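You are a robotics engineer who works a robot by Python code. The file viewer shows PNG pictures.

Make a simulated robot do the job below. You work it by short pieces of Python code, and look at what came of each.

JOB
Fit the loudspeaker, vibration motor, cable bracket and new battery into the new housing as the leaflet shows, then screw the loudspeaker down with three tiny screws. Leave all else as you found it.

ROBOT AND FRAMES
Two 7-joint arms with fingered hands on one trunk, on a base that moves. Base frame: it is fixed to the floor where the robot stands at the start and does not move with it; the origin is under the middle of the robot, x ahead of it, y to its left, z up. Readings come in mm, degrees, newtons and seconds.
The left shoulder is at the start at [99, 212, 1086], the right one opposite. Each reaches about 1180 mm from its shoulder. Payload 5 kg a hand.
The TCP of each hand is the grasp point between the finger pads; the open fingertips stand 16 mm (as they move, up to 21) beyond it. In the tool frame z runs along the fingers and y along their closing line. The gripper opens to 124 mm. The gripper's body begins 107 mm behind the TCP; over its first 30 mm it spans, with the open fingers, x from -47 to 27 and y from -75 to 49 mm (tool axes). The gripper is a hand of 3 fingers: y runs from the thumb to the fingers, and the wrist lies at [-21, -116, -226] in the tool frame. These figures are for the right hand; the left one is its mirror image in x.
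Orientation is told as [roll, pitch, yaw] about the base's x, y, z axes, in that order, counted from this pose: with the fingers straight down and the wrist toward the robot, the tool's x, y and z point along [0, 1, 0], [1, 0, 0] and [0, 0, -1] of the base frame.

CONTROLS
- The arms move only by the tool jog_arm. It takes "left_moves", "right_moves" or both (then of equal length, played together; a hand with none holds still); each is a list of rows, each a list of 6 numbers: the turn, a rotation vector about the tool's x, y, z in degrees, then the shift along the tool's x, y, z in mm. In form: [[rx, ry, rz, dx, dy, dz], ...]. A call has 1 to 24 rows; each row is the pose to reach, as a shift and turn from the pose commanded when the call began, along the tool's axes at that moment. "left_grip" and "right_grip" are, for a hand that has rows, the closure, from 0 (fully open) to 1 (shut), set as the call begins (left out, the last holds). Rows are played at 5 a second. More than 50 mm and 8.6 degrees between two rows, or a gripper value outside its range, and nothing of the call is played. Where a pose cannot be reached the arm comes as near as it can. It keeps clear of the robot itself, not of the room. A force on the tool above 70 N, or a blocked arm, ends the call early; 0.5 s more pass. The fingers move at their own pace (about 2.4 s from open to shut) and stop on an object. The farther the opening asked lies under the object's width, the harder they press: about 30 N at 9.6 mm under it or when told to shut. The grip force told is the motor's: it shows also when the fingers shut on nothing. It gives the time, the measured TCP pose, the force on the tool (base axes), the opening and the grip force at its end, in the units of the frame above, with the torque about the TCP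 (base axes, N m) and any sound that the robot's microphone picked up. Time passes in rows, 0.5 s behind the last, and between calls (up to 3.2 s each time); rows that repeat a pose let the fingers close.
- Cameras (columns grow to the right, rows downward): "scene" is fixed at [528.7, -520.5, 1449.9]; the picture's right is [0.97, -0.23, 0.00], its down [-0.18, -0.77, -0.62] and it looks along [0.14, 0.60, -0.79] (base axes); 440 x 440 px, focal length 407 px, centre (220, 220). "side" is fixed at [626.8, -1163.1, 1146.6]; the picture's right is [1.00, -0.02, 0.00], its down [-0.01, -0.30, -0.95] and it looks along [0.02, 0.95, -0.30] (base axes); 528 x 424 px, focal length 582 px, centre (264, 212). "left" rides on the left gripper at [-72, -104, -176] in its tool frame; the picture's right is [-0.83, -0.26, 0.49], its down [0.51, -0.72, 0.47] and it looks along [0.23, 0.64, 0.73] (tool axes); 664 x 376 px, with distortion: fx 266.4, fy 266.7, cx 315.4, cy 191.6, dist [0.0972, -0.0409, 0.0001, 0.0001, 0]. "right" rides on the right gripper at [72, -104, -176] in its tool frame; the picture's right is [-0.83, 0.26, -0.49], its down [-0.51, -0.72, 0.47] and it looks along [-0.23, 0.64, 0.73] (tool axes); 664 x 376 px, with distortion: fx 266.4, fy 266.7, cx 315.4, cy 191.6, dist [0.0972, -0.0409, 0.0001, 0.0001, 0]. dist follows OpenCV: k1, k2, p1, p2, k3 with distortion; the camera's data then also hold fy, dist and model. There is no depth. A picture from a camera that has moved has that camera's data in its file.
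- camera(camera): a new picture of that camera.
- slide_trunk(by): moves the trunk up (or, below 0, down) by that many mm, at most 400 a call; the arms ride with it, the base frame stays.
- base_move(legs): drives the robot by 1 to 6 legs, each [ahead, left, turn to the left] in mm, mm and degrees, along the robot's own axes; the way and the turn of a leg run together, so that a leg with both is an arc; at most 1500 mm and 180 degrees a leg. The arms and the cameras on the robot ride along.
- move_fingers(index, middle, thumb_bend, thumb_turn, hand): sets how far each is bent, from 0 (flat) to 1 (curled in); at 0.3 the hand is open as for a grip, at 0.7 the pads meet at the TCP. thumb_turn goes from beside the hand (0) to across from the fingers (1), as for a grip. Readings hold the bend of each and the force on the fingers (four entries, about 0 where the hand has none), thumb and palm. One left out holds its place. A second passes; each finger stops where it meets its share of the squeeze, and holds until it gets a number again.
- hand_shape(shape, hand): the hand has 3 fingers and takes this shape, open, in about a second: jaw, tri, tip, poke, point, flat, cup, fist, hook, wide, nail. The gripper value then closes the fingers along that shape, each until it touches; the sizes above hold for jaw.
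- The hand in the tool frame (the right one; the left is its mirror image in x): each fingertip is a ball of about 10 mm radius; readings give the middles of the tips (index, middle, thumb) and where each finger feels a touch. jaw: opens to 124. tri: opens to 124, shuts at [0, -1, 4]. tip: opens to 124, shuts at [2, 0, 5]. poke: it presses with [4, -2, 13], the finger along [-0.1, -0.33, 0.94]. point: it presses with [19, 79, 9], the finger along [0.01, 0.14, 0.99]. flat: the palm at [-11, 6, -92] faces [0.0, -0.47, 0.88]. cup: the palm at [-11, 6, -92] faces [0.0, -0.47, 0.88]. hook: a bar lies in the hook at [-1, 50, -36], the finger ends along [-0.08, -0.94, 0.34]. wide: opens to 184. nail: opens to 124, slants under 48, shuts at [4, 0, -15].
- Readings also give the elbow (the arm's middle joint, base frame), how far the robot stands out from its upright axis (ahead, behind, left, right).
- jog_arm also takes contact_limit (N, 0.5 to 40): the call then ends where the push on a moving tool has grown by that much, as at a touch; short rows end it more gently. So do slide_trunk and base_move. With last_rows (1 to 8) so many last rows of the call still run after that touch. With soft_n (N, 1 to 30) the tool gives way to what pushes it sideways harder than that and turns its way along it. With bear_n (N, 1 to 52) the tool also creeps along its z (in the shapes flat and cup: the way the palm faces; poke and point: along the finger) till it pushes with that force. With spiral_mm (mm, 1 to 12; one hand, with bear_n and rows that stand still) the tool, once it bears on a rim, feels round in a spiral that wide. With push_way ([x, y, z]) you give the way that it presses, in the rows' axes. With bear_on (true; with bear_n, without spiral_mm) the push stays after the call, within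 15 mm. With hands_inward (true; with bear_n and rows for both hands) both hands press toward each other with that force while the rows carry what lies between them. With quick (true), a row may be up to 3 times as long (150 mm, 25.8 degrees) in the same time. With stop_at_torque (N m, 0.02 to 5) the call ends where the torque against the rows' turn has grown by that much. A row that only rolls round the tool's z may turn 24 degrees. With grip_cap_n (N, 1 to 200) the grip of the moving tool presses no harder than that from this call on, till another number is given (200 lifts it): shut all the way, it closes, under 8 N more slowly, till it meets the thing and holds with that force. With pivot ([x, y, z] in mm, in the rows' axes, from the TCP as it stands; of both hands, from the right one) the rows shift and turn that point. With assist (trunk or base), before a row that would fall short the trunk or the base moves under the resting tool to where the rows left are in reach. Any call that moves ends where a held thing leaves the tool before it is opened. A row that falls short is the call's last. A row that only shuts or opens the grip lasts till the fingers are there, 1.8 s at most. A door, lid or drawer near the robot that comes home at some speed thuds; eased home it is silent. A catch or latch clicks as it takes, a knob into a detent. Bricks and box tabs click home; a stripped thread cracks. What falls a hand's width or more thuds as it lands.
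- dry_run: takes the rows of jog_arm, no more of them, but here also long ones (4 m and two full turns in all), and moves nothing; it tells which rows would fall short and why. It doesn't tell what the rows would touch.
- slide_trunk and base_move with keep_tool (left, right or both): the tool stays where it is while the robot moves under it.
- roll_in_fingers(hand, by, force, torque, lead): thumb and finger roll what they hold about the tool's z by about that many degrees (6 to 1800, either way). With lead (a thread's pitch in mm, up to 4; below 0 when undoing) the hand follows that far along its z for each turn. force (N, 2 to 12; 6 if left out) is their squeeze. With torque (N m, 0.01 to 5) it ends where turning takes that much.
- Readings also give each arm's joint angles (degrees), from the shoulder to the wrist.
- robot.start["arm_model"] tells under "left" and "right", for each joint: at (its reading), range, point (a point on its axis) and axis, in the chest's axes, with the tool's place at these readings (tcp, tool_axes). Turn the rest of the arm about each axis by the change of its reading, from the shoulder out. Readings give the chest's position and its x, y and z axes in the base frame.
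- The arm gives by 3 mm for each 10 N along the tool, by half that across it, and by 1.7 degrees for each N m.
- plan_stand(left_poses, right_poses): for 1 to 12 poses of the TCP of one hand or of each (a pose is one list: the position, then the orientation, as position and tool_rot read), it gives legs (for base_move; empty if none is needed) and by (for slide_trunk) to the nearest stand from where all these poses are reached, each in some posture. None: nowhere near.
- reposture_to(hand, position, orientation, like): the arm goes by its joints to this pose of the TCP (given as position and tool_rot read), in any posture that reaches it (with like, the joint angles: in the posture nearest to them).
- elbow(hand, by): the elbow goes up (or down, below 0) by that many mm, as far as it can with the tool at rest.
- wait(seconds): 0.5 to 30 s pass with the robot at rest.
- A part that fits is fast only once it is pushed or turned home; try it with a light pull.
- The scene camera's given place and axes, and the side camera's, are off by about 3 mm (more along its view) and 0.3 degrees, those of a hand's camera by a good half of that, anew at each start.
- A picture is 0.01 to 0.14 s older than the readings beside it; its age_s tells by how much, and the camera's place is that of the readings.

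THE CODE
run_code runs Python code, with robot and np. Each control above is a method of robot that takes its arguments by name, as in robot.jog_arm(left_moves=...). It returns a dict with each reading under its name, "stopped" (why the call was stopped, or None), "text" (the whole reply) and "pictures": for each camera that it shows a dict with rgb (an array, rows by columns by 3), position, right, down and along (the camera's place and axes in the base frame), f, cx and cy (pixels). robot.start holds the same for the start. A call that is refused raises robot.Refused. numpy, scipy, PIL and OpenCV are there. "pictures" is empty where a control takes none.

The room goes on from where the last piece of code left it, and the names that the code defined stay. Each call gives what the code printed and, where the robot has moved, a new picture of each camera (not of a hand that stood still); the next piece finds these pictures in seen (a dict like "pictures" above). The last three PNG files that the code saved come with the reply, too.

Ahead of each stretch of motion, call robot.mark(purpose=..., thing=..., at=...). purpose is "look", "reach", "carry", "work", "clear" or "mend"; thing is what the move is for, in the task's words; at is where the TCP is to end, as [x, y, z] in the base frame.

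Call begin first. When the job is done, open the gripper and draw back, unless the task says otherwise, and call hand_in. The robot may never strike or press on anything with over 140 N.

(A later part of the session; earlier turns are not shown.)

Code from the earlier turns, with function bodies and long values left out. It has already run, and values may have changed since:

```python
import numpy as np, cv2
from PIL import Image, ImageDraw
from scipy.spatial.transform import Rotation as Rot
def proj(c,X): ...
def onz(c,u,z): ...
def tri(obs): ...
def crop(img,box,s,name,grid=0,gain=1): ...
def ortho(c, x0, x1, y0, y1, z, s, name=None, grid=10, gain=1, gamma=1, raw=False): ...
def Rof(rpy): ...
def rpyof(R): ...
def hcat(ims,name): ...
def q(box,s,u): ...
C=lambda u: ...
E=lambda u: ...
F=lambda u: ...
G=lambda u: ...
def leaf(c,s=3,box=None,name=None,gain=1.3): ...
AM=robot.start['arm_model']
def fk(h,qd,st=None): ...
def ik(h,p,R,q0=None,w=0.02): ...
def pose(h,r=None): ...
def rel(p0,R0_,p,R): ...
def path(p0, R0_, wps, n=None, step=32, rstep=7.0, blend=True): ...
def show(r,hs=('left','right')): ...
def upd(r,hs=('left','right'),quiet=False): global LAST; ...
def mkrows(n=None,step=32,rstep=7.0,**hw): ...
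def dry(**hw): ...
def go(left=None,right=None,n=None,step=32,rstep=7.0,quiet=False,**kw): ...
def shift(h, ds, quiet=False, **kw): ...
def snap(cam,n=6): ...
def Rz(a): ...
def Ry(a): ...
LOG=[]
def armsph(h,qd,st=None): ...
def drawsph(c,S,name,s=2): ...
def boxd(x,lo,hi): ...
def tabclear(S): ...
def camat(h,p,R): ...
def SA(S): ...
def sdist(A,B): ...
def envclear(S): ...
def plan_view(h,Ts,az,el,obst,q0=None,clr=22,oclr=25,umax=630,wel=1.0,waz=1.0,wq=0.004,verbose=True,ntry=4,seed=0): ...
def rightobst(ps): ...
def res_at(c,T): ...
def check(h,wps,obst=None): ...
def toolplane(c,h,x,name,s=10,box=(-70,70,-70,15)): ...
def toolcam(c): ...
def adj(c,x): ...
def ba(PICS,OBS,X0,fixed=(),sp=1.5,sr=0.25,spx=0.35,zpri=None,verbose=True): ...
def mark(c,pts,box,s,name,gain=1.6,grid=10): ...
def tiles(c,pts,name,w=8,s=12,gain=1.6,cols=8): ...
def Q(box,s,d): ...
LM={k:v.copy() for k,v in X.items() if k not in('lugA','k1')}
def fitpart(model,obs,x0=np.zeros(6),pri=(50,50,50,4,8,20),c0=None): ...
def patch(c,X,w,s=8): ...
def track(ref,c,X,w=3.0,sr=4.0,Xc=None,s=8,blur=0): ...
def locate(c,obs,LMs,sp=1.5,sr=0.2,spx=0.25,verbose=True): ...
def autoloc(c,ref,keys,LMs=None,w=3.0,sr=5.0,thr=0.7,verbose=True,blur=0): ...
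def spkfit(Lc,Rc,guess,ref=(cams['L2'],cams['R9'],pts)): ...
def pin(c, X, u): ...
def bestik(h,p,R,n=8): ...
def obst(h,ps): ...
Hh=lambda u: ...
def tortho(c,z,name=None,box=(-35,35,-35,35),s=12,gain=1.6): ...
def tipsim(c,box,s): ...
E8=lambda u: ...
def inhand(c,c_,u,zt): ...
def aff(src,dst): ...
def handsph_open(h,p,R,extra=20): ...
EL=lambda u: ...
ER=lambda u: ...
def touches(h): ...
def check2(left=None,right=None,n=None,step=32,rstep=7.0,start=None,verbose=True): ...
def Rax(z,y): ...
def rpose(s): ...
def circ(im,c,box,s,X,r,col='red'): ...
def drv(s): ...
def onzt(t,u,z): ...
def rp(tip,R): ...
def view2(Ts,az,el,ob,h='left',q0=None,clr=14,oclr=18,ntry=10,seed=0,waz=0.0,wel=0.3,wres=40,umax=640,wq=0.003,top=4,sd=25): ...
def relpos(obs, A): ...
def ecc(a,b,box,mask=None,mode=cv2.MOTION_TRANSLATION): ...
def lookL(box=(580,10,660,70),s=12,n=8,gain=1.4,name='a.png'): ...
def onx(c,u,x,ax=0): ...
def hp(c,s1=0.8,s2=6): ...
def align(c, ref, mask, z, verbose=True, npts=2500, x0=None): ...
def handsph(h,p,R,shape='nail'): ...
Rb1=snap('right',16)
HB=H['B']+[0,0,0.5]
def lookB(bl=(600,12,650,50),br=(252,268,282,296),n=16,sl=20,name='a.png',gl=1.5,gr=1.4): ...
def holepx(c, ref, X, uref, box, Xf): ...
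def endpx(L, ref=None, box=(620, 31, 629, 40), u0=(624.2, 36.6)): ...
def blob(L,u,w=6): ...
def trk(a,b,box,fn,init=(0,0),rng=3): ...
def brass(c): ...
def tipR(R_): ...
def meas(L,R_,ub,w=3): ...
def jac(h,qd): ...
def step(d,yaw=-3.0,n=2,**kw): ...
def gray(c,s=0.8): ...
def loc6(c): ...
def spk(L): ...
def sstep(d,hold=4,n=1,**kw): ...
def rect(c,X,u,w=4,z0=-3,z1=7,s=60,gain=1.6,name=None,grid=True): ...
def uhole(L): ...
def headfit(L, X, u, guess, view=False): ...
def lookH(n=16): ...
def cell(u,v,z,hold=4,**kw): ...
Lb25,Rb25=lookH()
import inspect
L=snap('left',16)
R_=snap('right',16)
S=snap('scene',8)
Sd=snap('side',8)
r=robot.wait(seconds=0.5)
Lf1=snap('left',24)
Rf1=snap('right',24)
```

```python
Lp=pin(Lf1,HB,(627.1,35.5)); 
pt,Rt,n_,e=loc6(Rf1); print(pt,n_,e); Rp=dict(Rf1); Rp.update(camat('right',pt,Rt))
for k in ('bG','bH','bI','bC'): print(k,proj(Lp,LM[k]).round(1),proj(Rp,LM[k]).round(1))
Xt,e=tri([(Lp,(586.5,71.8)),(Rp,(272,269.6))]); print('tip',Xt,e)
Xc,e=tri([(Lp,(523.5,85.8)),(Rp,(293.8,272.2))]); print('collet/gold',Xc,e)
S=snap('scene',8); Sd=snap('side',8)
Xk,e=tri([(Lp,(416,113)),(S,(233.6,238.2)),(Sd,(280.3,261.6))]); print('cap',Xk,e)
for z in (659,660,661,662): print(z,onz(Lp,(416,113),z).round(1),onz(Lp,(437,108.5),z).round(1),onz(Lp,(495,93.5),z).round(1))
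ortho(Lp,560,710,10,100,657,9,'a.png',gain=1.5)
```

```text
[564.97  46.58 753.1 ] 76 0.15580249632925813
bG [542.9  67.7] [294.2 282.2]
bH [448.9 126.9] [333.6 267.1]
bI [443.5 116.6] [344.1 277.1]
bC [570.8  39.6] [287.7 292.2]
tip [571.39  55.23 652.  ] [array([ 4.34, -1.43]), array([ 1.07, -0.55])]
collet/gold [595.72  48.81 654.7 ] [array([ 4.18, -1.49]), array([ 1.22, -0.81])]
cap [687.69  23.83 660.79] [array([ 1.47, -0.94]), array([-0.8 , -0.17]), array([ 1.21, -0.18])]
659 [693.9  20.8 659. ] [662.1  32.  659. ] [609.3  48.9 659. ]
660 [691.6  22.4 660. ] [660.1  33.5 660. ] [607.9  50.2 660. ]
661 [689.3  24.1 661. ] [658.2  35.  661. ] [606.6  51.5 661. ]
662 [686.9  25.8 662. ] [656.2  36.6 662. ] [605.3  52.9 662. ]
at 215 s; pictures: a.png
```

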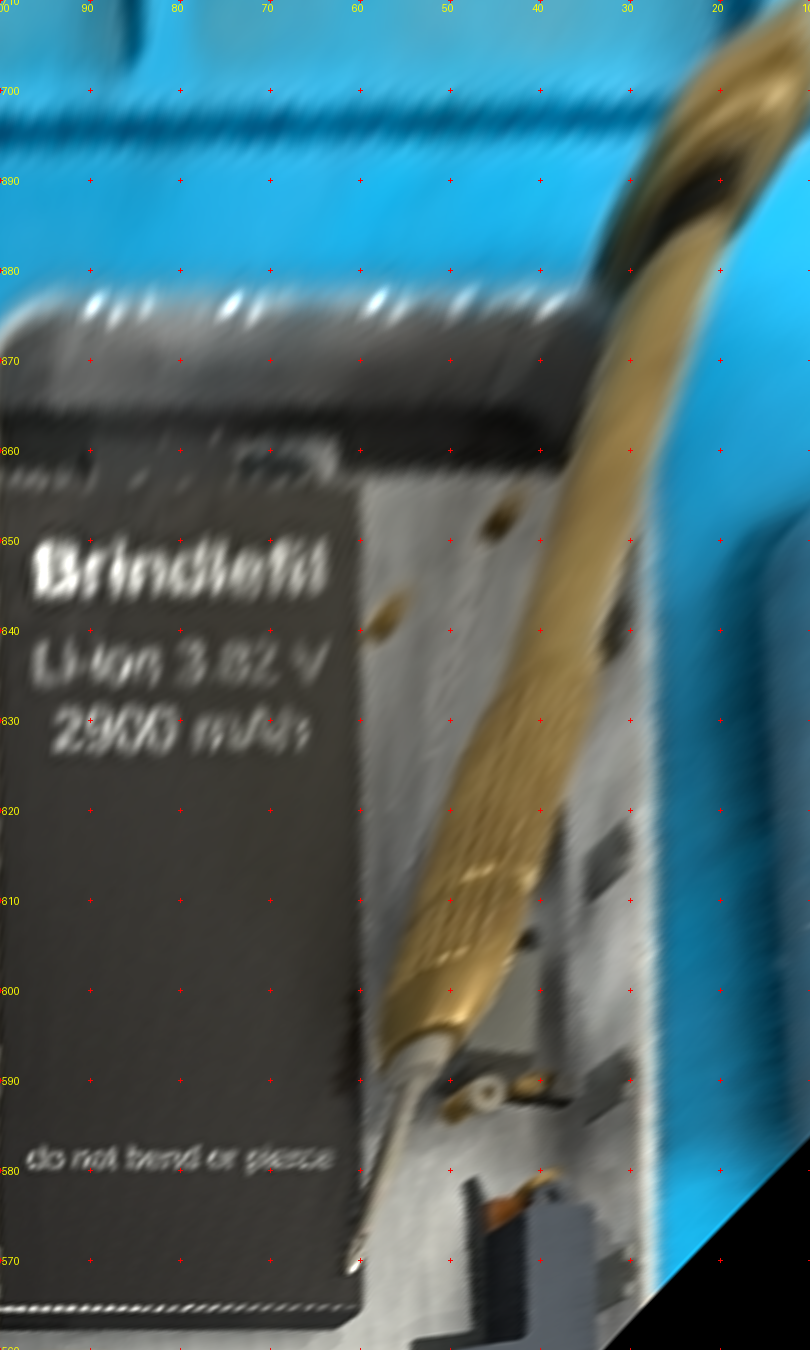

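```python
off=np.array([262.9,286.5])-proj(Rb1,HB); print(off)
Rp=pin(Rp,HB,proj(Rp,HB)+off)
Xt,e=tri([(Lp,(586.5,71.8)),(Rp,(272,269.6))]); print('tip',Xt,e)
Xc,e=tri([(Lp,(523.5,85.8)),(Rp,(293.8,272.2))]); print('collet/gold',Xc,e)
# line fit: axis points in left picture, length known, shaft resting on rim
Lc=locate(Lf1,{'bB':(627.0,37.0),'bH':(448.6,128.6),'bI':(442.4,118.2),'bC':(569.5,43.0)},LM)
for z in (656,657,658): print(z,onz(Lp,(586.5,71.8),z).round(1),onz(Rp,(272,269.6),z).round(1),'|',onz(Lp,(523.5,85.8),z).round(1),onz(Rp,(293.8,272.2),z).round(1))
ortho(Rp,560,660,10,100,657,9,'a.png',gain=1.3)
```

```text
[-1.45  2.55]
tip [571.43  56.83 653.61] [array([ 0.29, -0.13]), array([ 0.1 , -0.04])]
collet/gold [595.7   50.33 656.15] [array([ 0.95, -0.36]), array([ 0.3 , -0.18])]
loc [ 0.76  0.12  0.03 -0.   -0.1  -0.47] {'bB': [-0.0, 0.5], 'bH': [-0.4, -0.1], 'bI': [0.3, 0.1], 'bC': [0.1, -1.7]}
656 [569.5  59.6 656. ] [570.3  56.3 656. ] | [596.3  50.  656. ] [595.4  50.2 656. ]
657 [568.7  60.8 657. ] [569.9  56.1 657. ] | [595.2  51.3 657. ] [594.9  50.  657. ]
658 [567.8  61.9 658. ] [569.4  55.9 658. ] | [594.1  52.6 658. ] [594.4  49.8 658. ]
at 215 s; pictures: a.png
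```

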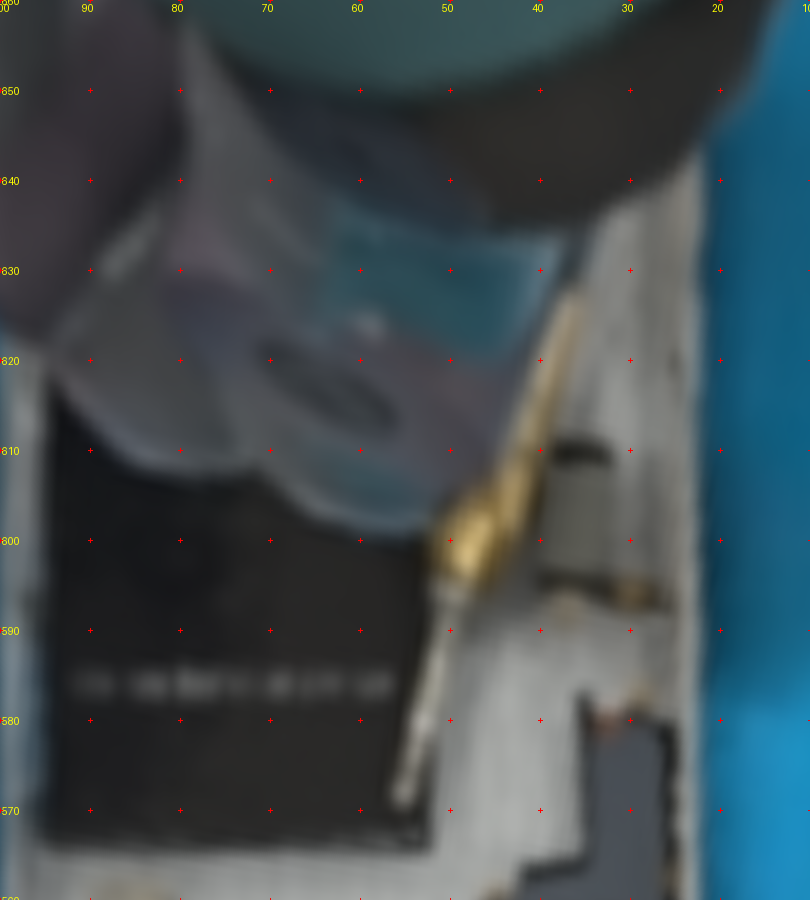

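```python
for r in LOG:
    if 85<r['t']<125:
        print(r['t'],'L',r.get('left_position'),r.get('left_tool_rot'),r.get('left_shape'),'w',r.get('left_width'),r.get('left_fingertips'),r.get('left_touch'),r.get('left_finger forces'),'| R',r.get('right_position'),r.get('right_shape'),r.get('right_width'),r.get('right_fingertips'),r.get('right_touch'))
        print()
```

```text
86.7 L [560.8, 107.6, 652.4] [0.1, 14.0, -88.9] nail w 17.1 [[-4.7, 17.9, -14.8], [12.6, -4.4, -57.3], [-2.6, -18.7, -17.3]] [[-4.9, 21.8, -6.1], None, None] [5.6, 0.1, 0.0, 0.0, 0.0, 0.1] | R [516.3, -282.7, 706.1] nail 47.3 [[3.6, 34.1, -14.5], [-13.1, -5.5, -56.8], [1.9, -33.5, -16.1]] None

87.9 L [562.5, 108.8, 653.6] [0.1, 13.9, -88.9] nail w 17.4 [[-5.2, 18.9, -14.2], [12.6, -4.4, -57.3], [-2.6, -18.7, -17.3]] [[-5.5, 23.1, -5.1], None, None] [5.1, 0.1, 0.0, 0.0, 0.0, 0.0] | R [516.4, -282.7, 706.1] nail 47.3 [[3.6, 34.1, -14.5], [-13.1, -5.5, -56.8], [1.9, -33.5, -16.1]] None

88.7 L [562.7, 109.0, 653.6] [0.1, 13.9, -88.9] nail w 17.4 [[-5.2, 18.9, -14.2], [12.6, -4.4, -57.3], [-2.6, -18.7, -17.3]] [[-5.5, 23.0, -4.4], None, None] [4.8, 0.1, 0.0, 0.0, 0.1, 0.1] | R [516.3, -282.8, 706.1] nail 47.3 [[3.6, 34.1, -14.5], [-13.1, -5.5, -56.8], [1.9, -33.5, -16.1]] None

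89.5 L [561.9, 110.0, 652.5] [0.1, 13.9, -88.9] nail w 17.8 [[-5.2, 18.9, -14.2], [12.6, -4.4, -57.3], [-2.6, -18.7, -17.3]] [[-5.6, 23.9, -5.2], None, None] [3.4, 0.1, 0.1, 0.0, 0.0, 0.1] | R [516.3, -282.8, 706.1] nail 47.3 [[3.6, 34.1, -14.5], [-13.1, -5.5, -56.8], [1.9, -33.5, -16.1]] None

90.3 L [562.6, 109.9, 660.3] [0.1, 14.2, -88.9] nail w 17.8 [[-4.8, 19.2, -15.2], [12.6, -4.4, -57.3], [-2.6, -18.7, -17.3]] None [0.0, 0.0, 0.0, 0.0, 0.0, 0.1] | R [516.5, -282.7, 706.1] nail 47.3 [[3.6, 34.1, -14.5], [-13.1, -5.5, -56.8], [1.9, -33.5, -16.1]] None

94.3 L [604.2, 205.6, 690.9] [2.0, -25.2, 15.9] nail w 17.9 [[-4.8, 19.2, -15.2], [12.6, -4.4, -57.3], [-2.6, -18.7, -17.3]] None [0.0, 0.0, 0.1, 0.0, 0.0, 0.0] | R [516.5, -282.9, 705.9] nail 47.3 [[3.6, 34.1, -14.5], [-13.1, -5.5, -56.8], [1.9, -33.5, -16.1]] None

95.5 L [604.4, 205.4, 690.9] [2.2, -25.4, 15.6] nail w 17.9 [[-4.8, 19.2, -15.2], [12.6, -4.4, -57.3], [-2.6, -18.7, -17.3]] None [0.0, 0.0, 0.1, 0.1, 0.0, 0.0] | R [518.7, -284.6, 654.8] nail 47.3 [[3.6, 34.1, -14.5], [-13.1, -5.5, -56.8], [1.9, -33.5, -16.1]] None

96.4 L [604.4, 205.5, 690.8] [2.2, -25.4, 15.6] nail w 17.9 [[-4.8, 19.2, -15.2], [12.6, -4.4, -57.3], [-2.6, -18.7, -17.3]] None [0.0, 0.1, 0.0, 0.0, 0.0, 0.1] | R [517.6, -285.8, 645.5] nail 47.3 [[3.6, 34.1, -14.5], [-13.1, -5.5, -56.8], [1.9, -33.5, -16.1]] None

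98.2 L [604.2, 205.5, 690.9] [2.2, -25.4, 15.6] nail w 17.9 [[-4.8, 19.2, -15.2], [12.6, -4.4, -57.3], [-2.6, -18.7, -17.3]] None [0.0, 0.1, 0.0, 0.1, 0.0, 0.0] | R [517.3, -286.5, 641.0] nail 46.9 [[3.5, 33.6, -14.1], [-13.1, -5.5, -56.8], [3.3, -35.1, -17.2]] [[2.9, 55.6, -12.0], None, [3.1, -34.9, -6.1]]

99.0 L [604.3, 205.5, 690.8] [2.2, -25.4, 15.6] nail w 17.9 [[-4.8, 19.2, -15.2], [12.6, -4.4, -57.3], [-2.6, -18.7, -17.3]] None [0.0, 0.0, 0.0, 0.0, 0.1, 0.1] | R [517.3, -287.2, 640.5] nail 46.9 [[3.6, 33.4, -13.4], [-13.1, -5.5, -56.8], [3.1, -33.8, -16.6]] [[2.6, 56.5, -12.8], None, [3.3, -34.2, -5.8]]

101.2 L [604.2, 205.5, 690.9] [2.2, -25.4, 15.6] nail w 17.9 [[-4.8, 19.2, -15.2], [12.6, -4.4, -57.3], [-2.6, -18.7, -17.3]] None [0.0, 0.0, 0.0, 0.0, 0.0, 0.1] | R [517.4, -287.6, 640.3] nail 37.1 [[3.3, 27.7, -13.8], [-13.5, -3.2, -69.8], [3.3, -30.1, -17.3]] [[-0.3, 22.0, -6.0], None, [-1.3, -22.7, -6.5]]

102.6 L [604.3, 205.4, 690.9] [2.2, -25.4, 15.6] nail w 17.9 [[-4.8, 19.2, -15.2], [12.6, -4.4, -57.3], [-2.6, -18.7, -17.3]] None [0.0, 0.1, 0.1, 0.0, 0.1, 0.0] | R [516.4, -286.8, 672.3] nail 36.4 [[3.3, 27.7, -13.8], [-13.1, -3.0, -71.2], [2.9, -29.8, -16.5]] [[-1.9, 22.3, -5.5], None, [-2.1, -21.8, -6.4]]

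106.1 L [604.4, 205.3, 690.9] [2.2, -25.4, 15.6] nail w 17.9 [[-4.8, 19.2, -15.2], [12.6, -4.4, -57.3], [-2.6, -18.7, -17.3]] None [0.1, 0.0, 0.0, 0.0, 0.1, 0.0] | R [622.7, 72.6, 662.9] nail 36.4 [[3.3, 27.7, -13.8], [-13.1, -3.0, -71.2], [2.9, -29.8, -16.5]] [[-1.6, 21.9, -6.1], None, [-1.9, -21.8, -5.5]]

108.9 L [604.3, 205.4, 690.8] [2.2, -25.4, 15.6] nail w 17.9 [[-4.8, 19.2, -15.2], [12.6, -4.4, -57.3], [-2.6, -18.7, -17.3]] None [0.0, 0.1, 0.0, 0.0, 0.1, 0.1] | R [620.3, 73.5, 652.0] nail 36.4 [[3.3, 27.7, -13.8], [-13.1, -3.0, -71.2], [2.9, -29.8, -16.5]] [[-0.8, 23.2, -6.5], None, [-1.9, -20.7, -5.9]]

110.8 L [604.3, 205.4, 690.8] [2.2, -25.4, 15.6] nail w 17.9 [[-4.8, 19.2, -15.2], [12.6, -4.4, -57.3], [-2.6, -18.7, -17.3]] None [0.0, 0.0, 0.0, 0.0, 0.0, 0.1] | R [620.8, 73.6, 653.4] nail 45.1 [[3.0, 33.4, -13.8], [-13.0, -5.0, -61.0], [3.2, -33.7, -16.2]] None

112.4 L [604.3, 205.4, 690.8] [2.2, -25.4, 15.6] nail w 17.9 [[-4.8, 19.2, -15.2], [12.6, -4.4, -57.3], [-2.6, -18.7, -17.3]] None [0.0, 0.0, 0.1, 0.0, 0.0, 0.0] | R [616.7, 51.2, 656.4] nail 21.3 [[5.1, 18.8, -14.4], [-13.0, -4.4, -57.3], [3.1, -22.8, -17.4]] None

113.9 L [603.9, 205.4, 691.0] [2.2, -25.4, 15.6] nail w 17.9 [[-4.8, 19.2, -15.2], [12.6, -4.4, -57.3], [-2.6, -18.7, -17.3]] None [0.0, 0.0, 0.0, 0.0, 0.0, 0.1] | R [616.9, 50.8, 652.6] nail 18.7 [[5.0, 17.8, -14.6], [-13.0, -4.4, -57.3], [2.9, -19.7, -15.6]] [[9.0, 22.7, -5.4], None, None]

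115.1 L [603.9, 205.3, 691.2] [2.2, -25.4, 15.6] nail w 17.9 [[-4.8, 19.2, -15.2], [12.6, -4.4, -57.3], [-2.6, -18.7, -17.3]] None [0.0, 0.1, 0.0, 0.0, 0.0, 0.1] | R [619.1, 49.2, 653.0] nail 18.2 [[5.0, 18.9, -14.6], [-13.0, -4.4, -57.3], [2.9, -19.7, -15.6]] [[9.4, 22.8, -4.9], None, None]

116.3 L [604.3, 205.6, 691.0] [2.2, -25.4, 15.6] nail w 17.9 [[-4.8, 19.2, -15.2], [12.6, -4.4, -57.3], [-2.6, -18.7, -17.3]] None [0.0, 0.0, 0.0, 0.0, 0.0, 0.0] | R [612.3, 14.7, 654.1] nail 20.9 [[4.2, 19.5, -14.6], [-13.0, -4.0, -56.5], [2.9, -19.7, -15.6]] [[8.7, 23.6, -5.4], None, None]

118.2 L [604.2, 205.3, 691.0] [2.2, -25.4, 15.6] nail w 17.9 [[-4.8, 19.2, -15.2], [12.6, -4.4, -57.3], [-2.6, -18.7, -17.3]] None [0.0, 0.0, 0.1, 0.0, 0.0, 0.0] | R [611.9, 14.3, 653.1] nail 17.9 [[5.5, 19.0, -13.2], [-13.0, -4.0, -56.5], [2.9, -19.7, -15.6]] [[9.6, 23.5, -5.2], None, None]

119.6 L [604.0, 205.4, 691.1] [2.2, -25.4, 15.6] nail w 17.9 [[-4.8, 19.2, -15.2], [12.6, -4.4, -57.3], [-2.6, -18.7, -17.3]] None [0.1, 0.0, 0.0, 0.1, 0.0, 0.0] | R [610.4, 14.6, 653.3] nail 18.8 [[5.5, 19.0, -13.2], [-13.0, -4.0, -56.5], [3.7, -19.9, -17.1]] [[9.2, 23.8, -4.8], None, None]

121.0 L [604.1, 205.3, 691.1] [2.2, -25.4, 15.6] nail w 17.9 [[-4.8, 19.2, -15.2], [12.6, -4.4, -57.3], [-2.6, -18.7, -17.3]] None [0.0, 0.0, 0.1, 0.0, 0.1, 0.0] | R [610.3, 16.7, 653.9] nail 18.5 [[5.5, 19.0, -13.2], [-13.0, -4.0, -56.5], [3.7, -19.9, -17.1]] [[9.8, 23.7, -5.2], None, None]

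123.3 L [604.3, 205.4, 690.8] [2.2, -25.4, 15.6] nail w 17.9 [[-4.8, 19.2, -15.2], [12.6, -4.4, -57.3], [-2.6, -18.7, -17.3]] None [0.1, 0.0, 0.1, 0.1, 0.0, 0.0] | R [605.9, 5.5, 684.2] nail 19.8 [[5.3, 20.1, -14.3], [-13.0, -4.0, -56.5], [3.0, -20.9, -16.3]] None

124.2 L [604.3, 205.4, 690.9] [2.2, -25.4, 15.6] nail w 17.9 [[-4.8, 19.2, -15.2], [12.6, -4.4, -57.3], [-2.6, -18.7, -17.3]] None [0.0, 0.0, 0.0, 0.0, 0.1, 0.1] | R [605.8, 5.3, 684.6] tip 112.8 [[0.3, 68.2, 3.8], [-13.0, -4.0, -56.5], [2.1, -68.4, 2.8]] None
at 215 s; pictures: none, as the robot has not moved
```

```python
for r in LOG:
    if 124<r['t']<162:
        print(r['t'],'L',r.get('left_position'),r.get('left_tool_rot'),'w',r.get('left_width'),r.get('left_fingertips'),r.get('left_touch'),r.get('left_finger forces'),'\n    R',r.get('right_position'),r.get('right_tool_rot'),r.get('right_width'),r.get('right_fingertips'),r.get('right_touch'),r.get('right_finger forces'))
print([(r['t'],r.get('right_touch')) for r in LOG if r['t']>162][::4])
```

```text
124.2 L [604.3, 205.4, 690.9] [2.2, -25.4, 15.6] w 17.9 [[-4.8, 19.2, -15.2], [12.6, -4.4, -57.3], [-2.6, -18.7, -17.3]] None [0.0, 0.0, 0.0, 0.0, 0.1, 0.1] 
    R [605.8, 5.3, 684.6] [-0.2, 13.1, 91.0] 112.8 [[0.3, 68.2, 3.8], [-13.0, -4.0, -56.5], [2.1, -68.4, 2.8]] None [0.0, 0.0, 0.1, 0.0, 0.0, 0.0]
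126.5 L [604.3, 205.5, 690.8] [2.2, -25.4, 15.6] w 17.9 [[-4.8, 19.2, -15.2], [12.6, -4.4, -57.3], [-2.6, -18.7, -17.3]] None [0.0, 0.0, 0.1, 0.0, 0.1, 0.0] 
    R [471.7, -163.0, 694.4] [0.0, -0.1, 133.1] 27.2 [[2.1, 21.5, 5.3], [-12.3, -5.1, -57.1], [-0.6, -26.3, 4.2]] None [0.0, 0.0, 0.0, 0.0, 0.0, 0.0]
127.5 L [604.3, 205.4, 690.9] [2.2, -25.4, 15.6] w 17.9 [[-4.8, 19.2, -15.2], [12.6, -4.4, -57.3], [-2.6, -18.7, -17.3]] None [0.1, 0.1, 0.0, 0.1, 0.1, 0.0] 
    R [471.4, -166.1, 670.7] [0.1, -0.1, 133.0] 19.1 [[1.6, 15.7, 5.6], [-12.3, -5.1, -57.1], [0.1, -20.9, 3.0]] None [0.0, 0.0, 0.0, 0.0, 0.0, 0.0]
128.9 L [604.3, 205.4, 690.8] [2.2, -25.4, 15.6] w 17.9 [[-4.8, 19.2, -15.2], [12.6, -4.4, -57.3], [-2.6, -18.7, -17.3]] None [0.1, 0.1, 0.1, 0.1, 0.0, 0.0] 
    R [470.8, -165.8, 665.9] [0.1, -0.1, 133.0] 15.8 [[1.7, 18.1, 5.0], [-12.1, -4.6, -57.2], [0.4, -19.1, 3.3]] None [0.0, 0.1, 0.0, 0.0, 0.3, 0.0]
130.5 L [604.3, 205.4, 690.8] [2.2, -25.4, 15.6] w 17.9 [[-4.8, 19.2, -15.2], [12.6, -4.4, -57.3], [-2.6, -18.7, -17.3]] None [0.1, 0.0, 0.0, 0.0, 0.0, 0.0] 
    R [467.3, -163.7, 663.1] [0.1, -0.1, 133.0] 15.8 [[1.7, 18.1, 5.0], [-12.1, -4.6, -57.2], [-0.5, -18.7, 2.6]] [[6.1, 20.0, 17.7], None, None] [0.4, 0.1, 0.1, 0.0, 0.1, 0.1]
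132.1 L [604.1, 205.5, 690.9] [2.2, -25.4, 15.6] w 17.9 [[-4.8, 19.2, -15.2], [12.6, -4.4, -57.3], [-2.6, -18.7, -17.3]] None [0.1, 0.0, 0.0, 0.0, 0.0, 0.1] 
    R [468.1, -164.5, 665.2] [0.0, -0.1, 133.0] 0.2 [[4.7, 7.4, 5.7], [-11.9, -4.4, -66.3], [-0.6, -10.8, 4.0]] [[3.1, 1.3, 9.2], None, [0.7, -3.7, 9.2]] [7.3, 0.0, 0.0, 0.0, 5.9, 0.1]
133.5 L [604.1, 205.6, 691.0] [2.2, -25.4, 15.6] w 17.9 [[-4.8, 19.2, -15.2], [12.6, -4.4, -57.3], [-2.6, -18.7, -17.3]] None [0.0, 0.0, 0.0, 0.0, 0.0, 0.1] 
    R [468.4, -164.9, 663.2] [0.2, -4.3, 133.0] 18.2 [[2.3, 16.7, 5.9], [-12.8, -5.3, -60.0], [-0.1, -18.5, 2.1]] [None, None, [-2.3, -23.0, 13.2]] [0.0, 0.1, 0.0, 0.0, 4.5, 0.0]
134.9 L [604.1, 205.6, 691.0] [2.2, -25.4, 15.6] w 17.9 [[-4.8, 19.2, -15.2], [12.6, -4.4, -57.3], [-2.6, -18.7, -17.3]] None [0.0, 0.0, 0.0, 0.1, 0.0, 0.0] 
    R [465.5, -163.2, 665.4] [0.0, -4.2, 133.0] 12.8 [[2.0, 16.1, 6.5], [-13.9, -4.5, -57.4], [-0.8, -19.9, 3.9]] [None, None, [3.9, -24.7, 16.5]] [0.0, 0.0, 0.0, 0.0, 6.2, 0.0]
138.6 L [514.8, -129.7, 682.6] [0.1, 0.4, -50.8] w 20.7 [[-4.8, 21.4, -14.8], [12.6, -4.4, -57.3], [-3.3, -21.2, -16.7]] None [0.0, 0.1, 0.0, 0.1, 0.0, 0.1] 
    R [575.9, -250.3, 876.6] [0.2, 0.2, 54.9] 11.0 [[2.0, 16.1, 6.5], [-13.9, -4.5, -57.4], [-0.1, -17.0, 4.0]] None [0.0, 0.1, 0.0, 0.0, 0.1, 0.1]
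139.6 L [513.8, -126.8, 645.6] [0.0, 0.3, -50.7] w 20.7 [[-4.8, 21.4, -14.8], [12.6, -4.4, -57.3], [-3.3, -21.2, -16.7]] None [0.1, 0.0, 0.0, 0.1, 0.0, 0.1] 
    R [575.8, -250.1, 876.4] [0.0, 0.1, 55.1] 11.0 [[2.0, 16.1, 6.5], [-13.9, -4.5, -57.4], [-0.1, -17.0, 4.0]] None [0.1, 0.0, 0.0, 0.0, 0.0, 0.0]
141.0 L [514.7, -128.1, 643.5] [-0.1, 0.2, -50.7] w 21.6 [[-4.8, 21.4, -14.8], [12.6, -4.4, -57.3], [-3.1, -21.6, -16.4]] [[-10.2, 14.7, -5.1], None, None] [1.9, 0.0, 0.0, 0.0, 0.0, 0.0] 
    R [575.8, -250.1, 876.4] [0.0, 0.1, 55.1] 11.0 [[2.0, 16.1, 6.5], [-13.9, -4.5, -57.4], [-0.1, -17.0, 4.0]] None [0.0, 0.1, 0.0, 0.0, 0.0, 0.1]
143.2 L [514.3, -127.3, 643.4] [-0.1, 0.2, -50.7] w 3.0 [[-6.4, 10.5, -15.2], [12.6, -4.1, -69.1], [-3.0, -13.3, -16.8]] [[-6.6, 4.7, -10.4], None, [-0.9, -5.0, -9.3]] [7.1, 0.0, 0.0, 0.0, 5.5, 0.0] 
    R [575.6, -250.0, 876.5] [0.0, 0.1, 55.1] 11.0 [[2.0, 16.1, 6.5], [-13.9, -4.5, -57.4], [-0.1, -17.0, 4.0]] None [0.0, 0.0, 0.0, 0.1, 0.0, 0.0]
144.3 L [513.8, -127.0, 659.6] [0.0, 0.3, -50.7] w 2.0 [[-5.9, 9.3, -14.6], [12.4, -3.1, -71.5], [-3.0, -13.3, -16.8]] [[-2.6, 2.8, -8.1], None, [-2.0, -4.9, -9.5]] [4.2, 0.0, 0.1, 0.0, 4.6, 0.0] 
    R [575.9, -250.1, 876.5] [0.0, 0.1, 55.1] 11.0 [[2.0, 16.1, 6.5], [-13.9, -4.5, -57.4], [-0.1, -17.0, 4.0]] None [0.0, 0.0, 0.0, 0.0, 0.0, 0.1]
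145.0 L [513.8, -127.1, 659.7] [0.0, 0.3, -50.7] w 0.6 [[-6.1, 8.7, -14.1], [12.4, -3.1, -71.5], [-2.2, -11.8, -18.3]] [[-2.4, 1.5, -8.0], None, [-2.1, -5.5, -8.4]] [11.7, 0.0, 0.0, 0.0, 12.2, 0.0] 
    R [575.9, -250.1, 876.4] [0.0, 0.1, 55.1] 11.0 [[2.0, 16.1, 6.5], [-13.9, -4.5, -57.4], [-0.1, -17.0, 4.0]] None [0.0, 0.1, 0.1, 0.0, 0.0, 0.1]
146.0 L [511.9, -128.5, 662.9] [-14.1, 0.0, -50.8] w 0.3 [[-6.1, 8.7, -14.1], [12.4, -3.1, -71.5], [-2.2, -11.8, -18.3]] [[-2.5, 2.1, -7.9], None, [-3.1, -4.7, -9.5]] [11.8, 0.0, 0.1, 0.0, 12.2, 0.0] 
    R [576.0, -250.1, 876.3] [0.0, 0.1, 55.1] 11.0 [[2.0, 16.1, 6.5], [-13.9, -4.5, -57.4], [-0.1, -17.0, 4.0]] None [0.1, 0.0, 0.0, 0.0, 0.0, 0.0]
149.9 L [548.4, -98.5, 770.2] [-84.1, -0.2, 4.9] w 0.2 [[-6.1, 8.7, -14.1], [12.4, -3.1, -71.5], [-2.2, -11.8, -18.3]] [[-3.1, 2.0, -7.6], None, [-2.9, -5.4, -8.9]] [12.3, 0.0, 0.1, 0.0, 12.5, 0.0] 
    R [546.6, -127.4, 874.5] [13.6, -14.6, 46.3] 23.3 [[1.7, 22.0, 6.1], [-12.9, -3.6, -55.7], [0.0, -23.5, 3.7]] None [0.1, 0.0, 0.0, 0.0, 0.0, 0.1]
151.2 L [548.5, -98.5, 770.2] [-84.1, -0.1, 4.9] w 0.3 [[-7.1, 9.4, -13.8], [12.4, -3.1, -71.5], [-3.2, -12.0, -16.5]] [[-2.4, 1.9, -7.9], None, [-3.4, -5.8, -8.0]] [13.0, 0.0, 0.0, 0.1, 12.1, 0.0] 
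    R [546.2, -106.4, 824.5] [13.6, -14.6, 46.3] 23.3 [[1.7, 22.0, 6.1], [-12.9, -3.6, -55.7], [0.0, -23.5, 3.7]] None [0.0, 0.0, 0.0, 0.0, 0.0, 0.0]
153.4 L [548.4, -98.5, 770.0] [-84.1, -0.1, 4.9] w 0.3 [[-6.2, 9.4, -14.6], [12.4, -3.1, -71.5], [-3.4, -12.7, -15.9]] [[-4.3, 2.3, -8.3], None, [-4.9, -6.2, -9.2]] [12.2, 0.0, 0.0, 0.0, 11.9, 0.0] 
    R [546.3, -106.5, 824.8] [13.6, -14.6, 46.3] 0.0 [[4.2, 4.8, 5.3], [-12.8, -4.5, -69.4], [-0.6, -16.7, 4.3]] [[1.3, -1.5, 5.2], None, [-1.2, -7.9, 3.7]] [9.2, 0.0, 0.1, 0.0, 9.3, 0.1]
154.3 L [548.7, -98.0, 770.2] [-84.1, -0.1, 4.9] w 0.3 [[-6.2, 9.4, -14.6], [12.4, -3.1, -71.5], [-3.4, -12.7, -15.9]] [[-5.9, 2.6, -9.0], None, [-3.9, -5.1, -11.0]] [13.8, 0.0, 0.1, 0.0, 11.4, 0.0] 
    R [548.6, -104.2, 825.4] [13.5, -14.5, 46.3] 0.0 [[4.2, 4.8, 5.3], [-12.9, -2.9, -70.2], [-0.4, -17.2, 3.9]] [[0.9, -1.8, 5.4], None, [-1.4, -8.5, 3.9]] [8.9, 0.0, 0.0, 0.0, 11.0, 0.1]
157.1 L [543.8, -64.5, 774.6] [-84.1, -0.1, 4.9] w 23.8 [[-5.2, 20.9, -14.3], [13.2, -4.9, -56.4], [-3.4, -22.6, -16.0]] None [0.1, 0.1, 0.0, 0.0, 0.0, 0.1] 
    R [548.6, -104.3, 825.1] [13.6, -14.6, 46.3] 0.0 [[4.2, 4.8, 5.3], [-12.8, -3.6, -66.6], [-0.5, -16.0, 4.4]] [[1.2, -1.6, 5.2], None, [-0.4, -8.6, 4.3]] [5.8, 0.0, 0.0, 0.0, 5.9, 0.0]
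[(162.3, [[-0.2, -1.3, 4.2], None, [-1.3, -7.8, 4.0]]), (165.9, [[-0.2, -0.9, 5.1], None, [-0.8, -8.5, 4.4]]), (170.6, [[0.3, -1.2, 6.0], None, [-0.7, -7.7, 4.8]]), (175.7, [[-0.1, -1.4, 4.8], None, [-1.0, -7.7, 4.2]]), (183.1, [[-0.1, -1.3, 5.0], None, [-0.8, -7.4, 3.3]]), (187.0, [[0.3, -0.3, 5.6], None, [-1.0, -7.8, 3.6]]), (190.7, [[-0.5, -1.1, 5.7], None, [-1.1, -7.6, 4.7]]), (194.6, [[0.6, -1.2, 4.7], None, [-1.3, -7.3, 3.8]]), (203.3, [[-0.8, -1.0, 5.5], None, [-0.5, -6.5, 4.4]]), (208.3, [[0.1, -1.1, 4.9], None, [-1.0, -7.2, 4.6]])]
at 215 s; pictures: none, as the robot has not moved
```

```python
DRV=False
D0=np.array([571.4,56.8,653.7]); D1=np.array([688,24,661.]); ud=(D1-D0)/np.linalg.norm(D1-D0); print(ud, np.degrees(np.arctan2(-ud[1],-ud[0])))
Pk=D0+48*ud; print(Pk)
for yaw in (74.3,-105.7):
    R=Rof([0,0,yaw]); 
    print(yaw,bestik('left',Pk+[0,0,-8],R))
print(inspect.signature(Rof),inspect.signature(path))
print(AM['left']['range'])
print([(r['t'],r['left_joint angles']) for r in LOG if 138<r['t']<158][::3])
```

```text
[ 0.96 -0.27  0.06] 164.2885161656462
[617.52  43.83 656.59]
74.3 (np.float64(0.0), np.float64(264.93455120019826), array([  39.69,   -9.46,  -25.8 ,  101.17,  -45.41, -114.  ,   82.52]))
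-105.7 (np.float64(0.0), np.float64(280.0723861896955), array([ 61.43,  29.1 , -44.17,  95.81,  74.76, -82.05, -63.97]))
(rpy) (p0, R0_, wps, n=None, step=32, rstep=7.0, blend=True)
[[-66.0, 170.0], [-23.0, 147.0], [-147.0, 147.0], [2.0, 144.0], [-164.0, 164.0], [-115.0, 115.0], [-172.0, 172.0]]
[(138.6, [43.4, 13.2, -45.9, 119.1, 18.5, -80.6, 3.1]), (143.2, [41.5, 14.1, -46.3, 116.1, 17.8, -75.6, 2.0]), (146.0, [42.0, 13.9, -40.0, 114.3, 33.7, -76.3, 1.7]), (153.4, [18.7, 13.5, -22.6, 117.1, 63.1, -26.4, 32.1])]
at 215 s; pictures: none, as the robot has not moved
```

```python
def Rpick(lean=3.5,roll=0,yaw=74.3):
    return Rof([0,0,yaw])@Rot.from_euler('y',-lean,degrees=True).as_matrix()@Rot.from_euler('x',roll,degrees=True).as_matrix()
R=Rpick(); print(R.round(3),rpyof(R))
R=Rpick(-3.5); print(R.round(3),rpyof(R))
pl,Rl=pose('left'); pr,Rr=pose('right')
for lean in (-3.5,-10,-16):
    R=Rpick(lean); P=Pk+[0,0,-8]
    LW=[(np.array([690,150,730.]),Rof([20,-20,-25])),(np.array([640,90,735.]),Rof([5,-10,30])),(P+[0,0,35],R),(P,R)]
    RW=[(np.array([545,-100,800.]),Rof([0,0,55])),(np.array([500,-300,830.]),Rof([10,0,40]))]
    print(lean); check2(LW,RW)
    print(dry(left=LW))
```

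```text
[[-0.96  0.27  0.06]
 [ 0.27  0.96 -0.02]
 [-0.06  0.   -1.  ]] [-3.5  0.  74.3]
[[-0.96  0.27 -0.06]
 [ 0.27  0.96  0.02]
 [ 0.06  0.   -1.  ]] [ 3.5  0.  74.3]
-3.5
21 ikerr,env,mutual [(0, 29, 27), (0, 40, 36), (0, 52, 46), (0, 62, 56), (0, 65, 56), (0, 67, 48), (0, 68, 39), (0, 70, 30), (0, 72, 22), (0, 74, 16), (0, 76, 15), (0, 76, 21), (0, 72, 31), (0, 66, 45), (0, 59, 63), (0, 53, 81), (0, 46, 88), (0, 40, 97), (0, 32, 108), (0, 17, 119), (0, -5, 133)] {'left': [39.0, -15.0, -21.0, 99.0, -52.0, -112.0, 76.0], 'right': [17.0, 74.0, 2.0, 131.0, 81.0, -54.0, -1.0]}
21 rows: left hand would fall short: row 10, 11, 12, 13, 14, 15, 16, 17, 18, 19, 20, 21 (row 10: the arm would meet the other arm; short by 7.0 mm and 5.0 degrees; the last pose is in reach with the trunk moved by 50.0 mm; with assist the robot looks for a place from which the rows are in reach)
left fingertips at the last pose, as now bent (base frame): [[629.0, 62.0, 662.0], [607.0, 41.0, 705.0], [615.0, 21.0, 664.0]]
{'stopped': None, 'text': 'left hand would fall short: row 10, 11, 12, 13, 14, 15, 16, 17, 18, 19, 20, 21 (row 10: the arm would meet the other arm; short by 7.0 mm and 5.0 degrees; the last pose is in reach with the trunk moved by 50.0 mm; with assist the robot looks for a place from which the rows are in reach)\nleft fingertips at the last pose, as now bent (base frame): [[629.0, 62.0, 662.0], [607.0, 41.0, 705.0], [615.0, 21.0, 664.0]]', 'left hand would fall short': 'row 10, 11, 12, 13, 14, 15, 16, 17, 18, 19, 20, 21 (row 10: the arm would meet the other arm; short by 7.0 mm and 5.0 degrees; the last pose is in reach with the trunk moved by 50.0 mm; with assist the robot looks for a place from which the rows are in reach)', 'left fingertips at the last pose, as now bent (base frame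)': [[629.0, 62.0, 662.0], [607.0, 41.0, 705.0], [615.0, 21.0, 664.0]], 'pictures': {}}
-10
21 ikerr,env,mutual [(0, 29, 27), (0, 40, 36), (0, 52, 46), (0, 62, 56), (0, 65, 55), (0, 67, 47), (0, 69, 38), (0, 70, 29), (0, 72, 21), (0, 74, 15), (0, 76, 14), (0, 76, 20), (0, 72, 30), (0, 66, 44), (0, 59, 63), (0, 52, 74), (0, 46, 81), (0, 40, 92), (0, 32, 105), (0, 17, 118), (0, -5, 132)] {'left': [40.0, -20.0, -16.0, 95.0, -58.0, -112.0, 69.0], 'right': [17.0, 74.0, 2.0, 131.0, 81.0, -54.0, -1.0]}
21 rows: left hand would fall short: row 10, 11, 12, 13, 14, 15, 16, 17, 18, 19, 20, 21 (row 10: the arm would meet the other arm; short by 7.0 mm and 5.0 degrees; the last pose is in reach with the trunk moved by 50.0 mm; with assist the robot looks for a place from which the rows are in reach)
left fingertips at the last pose, as now bent (base frame): [[630.0, 62.0, 662.0], [613.0, 40.0, 706.0], [617.0, 21.0, 663.0]]
{'stopped': None, 'text': 'left hand would fall short: row 10, 11, 12, 13, 14, 15, 16, 17, 18, 19, 20, 21 (row 10: the arm would meet the other arm; short by 7.0 mm and 5.0 degrees; the last pose is in reach with the trunk moved by 50.0 mm; with assist the robot looks for a place from which the rows are in reach)\nleft fingertips at the last pose, as now bent (base frame): [[630.0, 62.0, 662.0], [613.0, 40.0, 706.0], [617.0, 21.0, 663.0]]', 'left hand would fall short': 'row 10, 11, 12, 13, 14, 15, 16, 17, 18, 19, 20, 21 (row 10: the arm would meet the other arm; short by 7.0 mm and 5.0 degrees; the last pose is in reach with the trunk moved by 50.0 mm; with assist the robot looks for a place from which the rows are in reach)', 'left fingertips at the last pose, as now bent (base frame)': [[630.0, 62.0, 662.0], [613.0, 40.0, 706.0], [617.0, 21.0, 663.0]], 'pictures':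 {}}
-16
21 ikerr,env,mutual [(0, 29, 27), (0, 40, 36), (0, 52, 46), (0, 62, 56), (0, 65, 54), (0, 67, 46), (0, 69, 37), (0, 71, 28), (0, 72, 19), (0, 74, 13), (0, 76, 12), (0, 76, 19), (0, 72, 29), (0, 65, 44), (0, 58, 64), (0, 52, 68), (0, 45, 77), (0, 39, 89), (3, 31, 104), (9, 16, 118), (2, -6, 133)] {'left': [43.0, -22.0, -13.0, 91.0, -61.0, -114.0, 65.0], 'right': [17.0, 74.0, 2.0, 131.0, 81.0, -54.0, -1.0]}
21 rows: left hand would fall short: row 10, 11, 12, 13, 14, 15, 16, 17, 18, 19, 20, 21 (row 10: the arm would meet the other arm; short by 9.0 mm and 6.0 degrees; the last pose is in reach with the trunk moved by -50.0 mm; with assist the robot looks for a place from which the rows are in reach)
left fingertips at the last pose, as now bent (base frame): [[631.0, 61.0, 661.0], [619.0, 38.0, 706.0], [618.0, 20.0, 662.0]]
{'stopped': None, 'text': 'left hand would fall short: row 10, 11, 12, 13, 14, 15, 16, 17, 18, 19, 20, 21 (row 10: the arm would meet the other arm; short by 9.0 mm and 6.0 degrees; the last pose is in reach with the trunk moved by -50.0 mm; with assist the robot looks for a place from which the rows are in reach)\nleft fingertips at the last pose, as now bent (base frame): [[631.0, 61.0, 661.0], [619.0, 38.0, 706.0], [618.0, 20.0, 662.0]]', 'left hand would fall short': 'row 10, 11, 12, 13, 14, 15, 16, 17, 18, 19, 20, 21 (row 10: the arm would meet the other arm; short by 9.0 mm and 6.0 degrees; the last pose is in reach with the trunk moved by -50.0 mm; with assist the robot looks for a place from which the rows are in reach)', 'left fingertips at the last pose, as now bent (base frame)': [[631.0, 61.0, 661.0], [619.0, 38.0, 706.0], [618.0, 20.0, 662.0]], 'pictures': {}}
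at 215 s; pictures: scene, side
```

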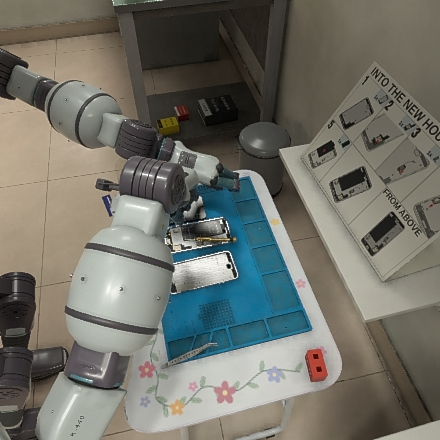

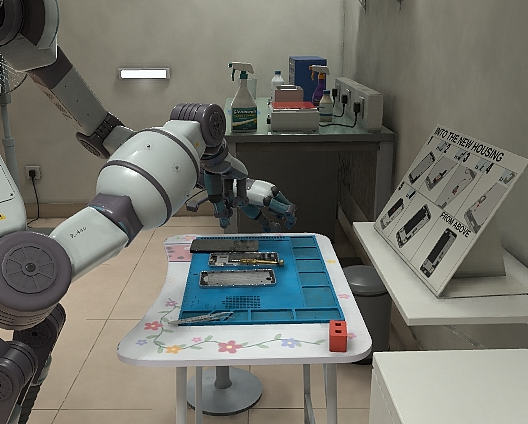

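```python
def Rxy(x,y):
    x=np.array(x,float); x/=np.linalg.norm(x); y=np.array(y,float); y-=x*(x@y); y/=np.linalg.norm(y); return np.array([x,y,np.cross(x,y)]).T
Rk=Rxy(ud,[-0.27,-0.96,np.sin(np.radians(5))]); print(rpyof(Rk))
P=Pk+[0,0,-8]
LW=[(np.array([680,130,725.]),Rof([15,-12,-75])),(P+[0,0,40],Rk),(P,Rk)]
RW=[(np.array([550,-40,790.]),Rof([0,0,57])),(np.array([560,-190,850.]),Rof([0,0,60]))]
st=check2(LW,RW)
for th in (0,-15,-30,-45,-60):
  for Ph in ([600,-40,760],):
    Rh=Rxy([0,0,1],[np.sin(np.radians(th)),-np.cos(np.radians(th)),0])
    print(th,Ph,rpyof(Rh).round(),Rh[:,2].round(2))
    check2([(P+[0,0,30],Rk),(np.array(Ph,float),Rh)],None,start=st)
```

```text
[   3.46   -4.98 -106.01]
14 ikerr,env,mutual [(0, 25, 34), (0, 32, 46), (0, 40, 58), (0, 47, 72), (0, 54, 83), (0, 60, 91), (0, 62, 94), (0, 59, 94), (0, 53, 96), (0, 47, 99), (0, 41, 105), (0, 33, 116), (0, 17, 137), (0, -6, 166)] {'left': [89.0, 42.0, -87.0, 96.0, 103.0, -49.0, -69.0], 'right': [53.0, 55.0, -26.0, 129.0, 72.0, -74.0, -11.0]}
0 [600, -40, 760] [ 90.   0. -90.] [ 1.  0. -0.]
16 ikerr,env,mutual [(0, 15, 152), (0, 27, 142), (0, 33, 135), (0, 37, 129), (0, 42, 123), (0, 47, 117), (0, 52, 113), (0, 57, 109), (0, 61, 105), (0, 66, 103), (0, 70, 100), (0, 62, 99), (0, 48, 97), (0, 35, 96), (0, 22, 95), (0, 10, 92)] {'left': [29.0, 28.0, -46.0, 120.0, -46.0, -17.0, -27.0], 'right': [53.0, 55.0, -26.0, 129.0, 72.0, -74.0, -11.0]}
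-15 [600, -40, 760] [  90.    0. -105.] [ 0.97 -0.26  0.  ]
15 ikerr,env,mutual [(0, 15, 151), (0, 27, 142), (0, 33, 135), (0, 38, 130), (0, 43, 125), (0, 49, 120), (0, 54, 117), (0, 59, 115), (0, 64, 113), (0, 69, 112), (0, 61, 112), (0, 47, 111), (0, 34, 107), (0, 22, 104), (0, 10, 101)] {'left': [35.0, 37.0, -47.0, 119.0, -5.0, -3.0, -58.0], 'right': [53.0, 55.0, -26.0, 129.0, 72.0, -74.0, -11.0]}
-30 [600, -40, 760] [  90.    0. -120.] [ 0.87 -0.5   0.  ]
15 ikerr,env,mutual [(0, 15, 151), (0, 27, 142), (0, 33, 137), (0, 38, 132), (0, 43, 128), (0, 48, 126), (0, 53, 124), (0, 58, 124), (0, 63, 124), (0, 68, 124), (0, 56, 122), (0, 43, 119), (0, 31, 117), (0, 20, 115), (0, 10, 113)] {'left': [64.0, 49.0, -78.0, 114.0, 43.0, 14.0, -89.0], 'right': [53.0, 55.0, -26.0, 129.0, 72.0, -74.0, -11.0]}
-45 [600, -40, 760] [  90.    0. -135.] [ 0.71 -0.71  0.  ]
16 ikerr,env,mutual [(0, 15, 152), (0, 26, 144), (0, 32, 139), (0, 36, 135), (0, 41, 133), (0, 45, 132), (0, 49, 131), (0, 54, 132), (0, 59, 133), (0, 63, 133), (0, 60, 132), (0, 48, 130), (0, 37, 129), (0, 27, 128), (0, 18, 126), (0, 10, 123)] {'left': [34.0, 27.0, -26.0, 108.0, 110.0, -51.0, -171.0], 'right': [53.0, 55.0, -26.0, 129.0, 72.0, -74.0, -11.0]}
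-60 [600, -40, 760] [  90.    0. -150.] [ 0.5  -0.87  0.  ]
16 ikerr,env,mutual [(0, 15, 151), (0, 27, 144), (0, 32, 140), (0, 35, 137), (0, 39, 136), (0, 43, 136), (0, 48, 138), (0, 52, 140), (0, 57, 141), (0, 61, 141), (0, 53, 140), (0, 42, 140), (0, 32, 140), (0, 24, 137), (0, 16, 134), (0, 10, 131)] {'left': [38.0, 21.0, -21.0, 99.0, 110.0, -74.0, -171.0], 'right': [53.0, 55.0, -26.0, 129.0, 72.0, -74.0, -11.0]}
at 215 s; pictures: none, as the robot has not moved
```

```python
robot.mark(purpose='mend',thing='fallen screwdriver',at=[617.5,43.8,675])
r=robot.hand_shape(shape='tri',hand='right'); upd(r,('right',))
LW=[(np.array([680,130,725.]),Rof([15,-12,-75])),(P+[0,0,50],Rk),(P+[0,0,24],Rk)]
RW=[(np.array([555,-40,795.]),Rof([0,0,57])),(np.array([600,-170,860.]),Rof([0,0,60]))]
check2(LW,RW)
r=go(left=LW,right=RW,left_grip=0.88,right_grip=0.8)
Lg1=snap('left',12); Rg1=snap('right',8)
Image.fromarray(np.clip(Lg1['rgb']*1.2,0,255).astype(np.uint8)).resize((1328,752),Image.LANCZOS).save('a.png')
Image.fromarray(np.clip(Rg1['rgb'],0,255).astype(np.uint8)).resize((1328,752),Image.LANCZOS).save('b.png')
```

```text
t 216.0 stopped: None
  right [566.3, 47.0, 752.3] [0.3, 0.1, 57.1] F [-0.2, -0.4, -0.6] T [-0.01, 0.02, -0.01] w 115.6 g 0.0 ff [0.0, 0.1, 0.0, 0.0, 0.0, 0.0]
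     tips [[11.4, 67.4, 5.1], [-12.2, 67.4, 5.3], [0.5, -66.7, 4.5]] q [58.1, 27.7, -46.8, 121.6, 40.8, -78.3, 3.9]
13 ikerr,env,mutual [(0, 25, 34), (0, 33, 45), (0, 41, 58), (0, 49, 72), (0, 56, 82), (0, 62, 86), (0, 63, 86), (0, 60, 85), (0, 56, 87), (0, 52, 92), (0, 48, 100), (0, 38, 114), (0, 18, 141)] {'left': [90.0, 43.0, -86.0, 98.0, 103.0, -50.0, -67.0], 'right': [59.0, 50.0, -28.0, 124.0, 70.0, -78.0, -11.0]}
t 219.5 stopped: None
  left [616.8, 44.2, 671.8] [3.5, -5.2, -106.0] F [0.9, 0.1, -0.1] T [0.0, -0.01, 0.0] w 13.8 g 0.1 ff [0.1, 0.0, 0.2, 0.0, 0.0, 0.0]
     tips [[-4.7, 17.6, -14.7], [12.9, -3.9, -56.9], [-3.7, -17.8, -16.7]] q [91.9, 43.2, -88.6, 98.2, 104.4, -49.0, -68.0]
  right [601.0, -170.2, 861.6] [-0.4, 0.0, 60.0] F [-0.3, -0.3, -0.2] T [-0.02, 0.0, 0.01] w 24.7 g 0.0 ff [0.0, 0.0, 0.0, 0.0, 0.1, 0.0]
     tips [[12.1, 22.3, 4.5], [-11.5, 22.5, 3.5], [-0.3, -23.8, 3.5]] q [59.3, 49.9, -28.5, 124.3, 70.2, -77.2, -11.0]
   > left joints allow a turn about the tool's z of: [150.0, -160.0]
   > right joints allow a turn about the tool's z of: [80.0, -190.0]
at 220 s; pictures: scene, right, left, side, a.png, b.png
```

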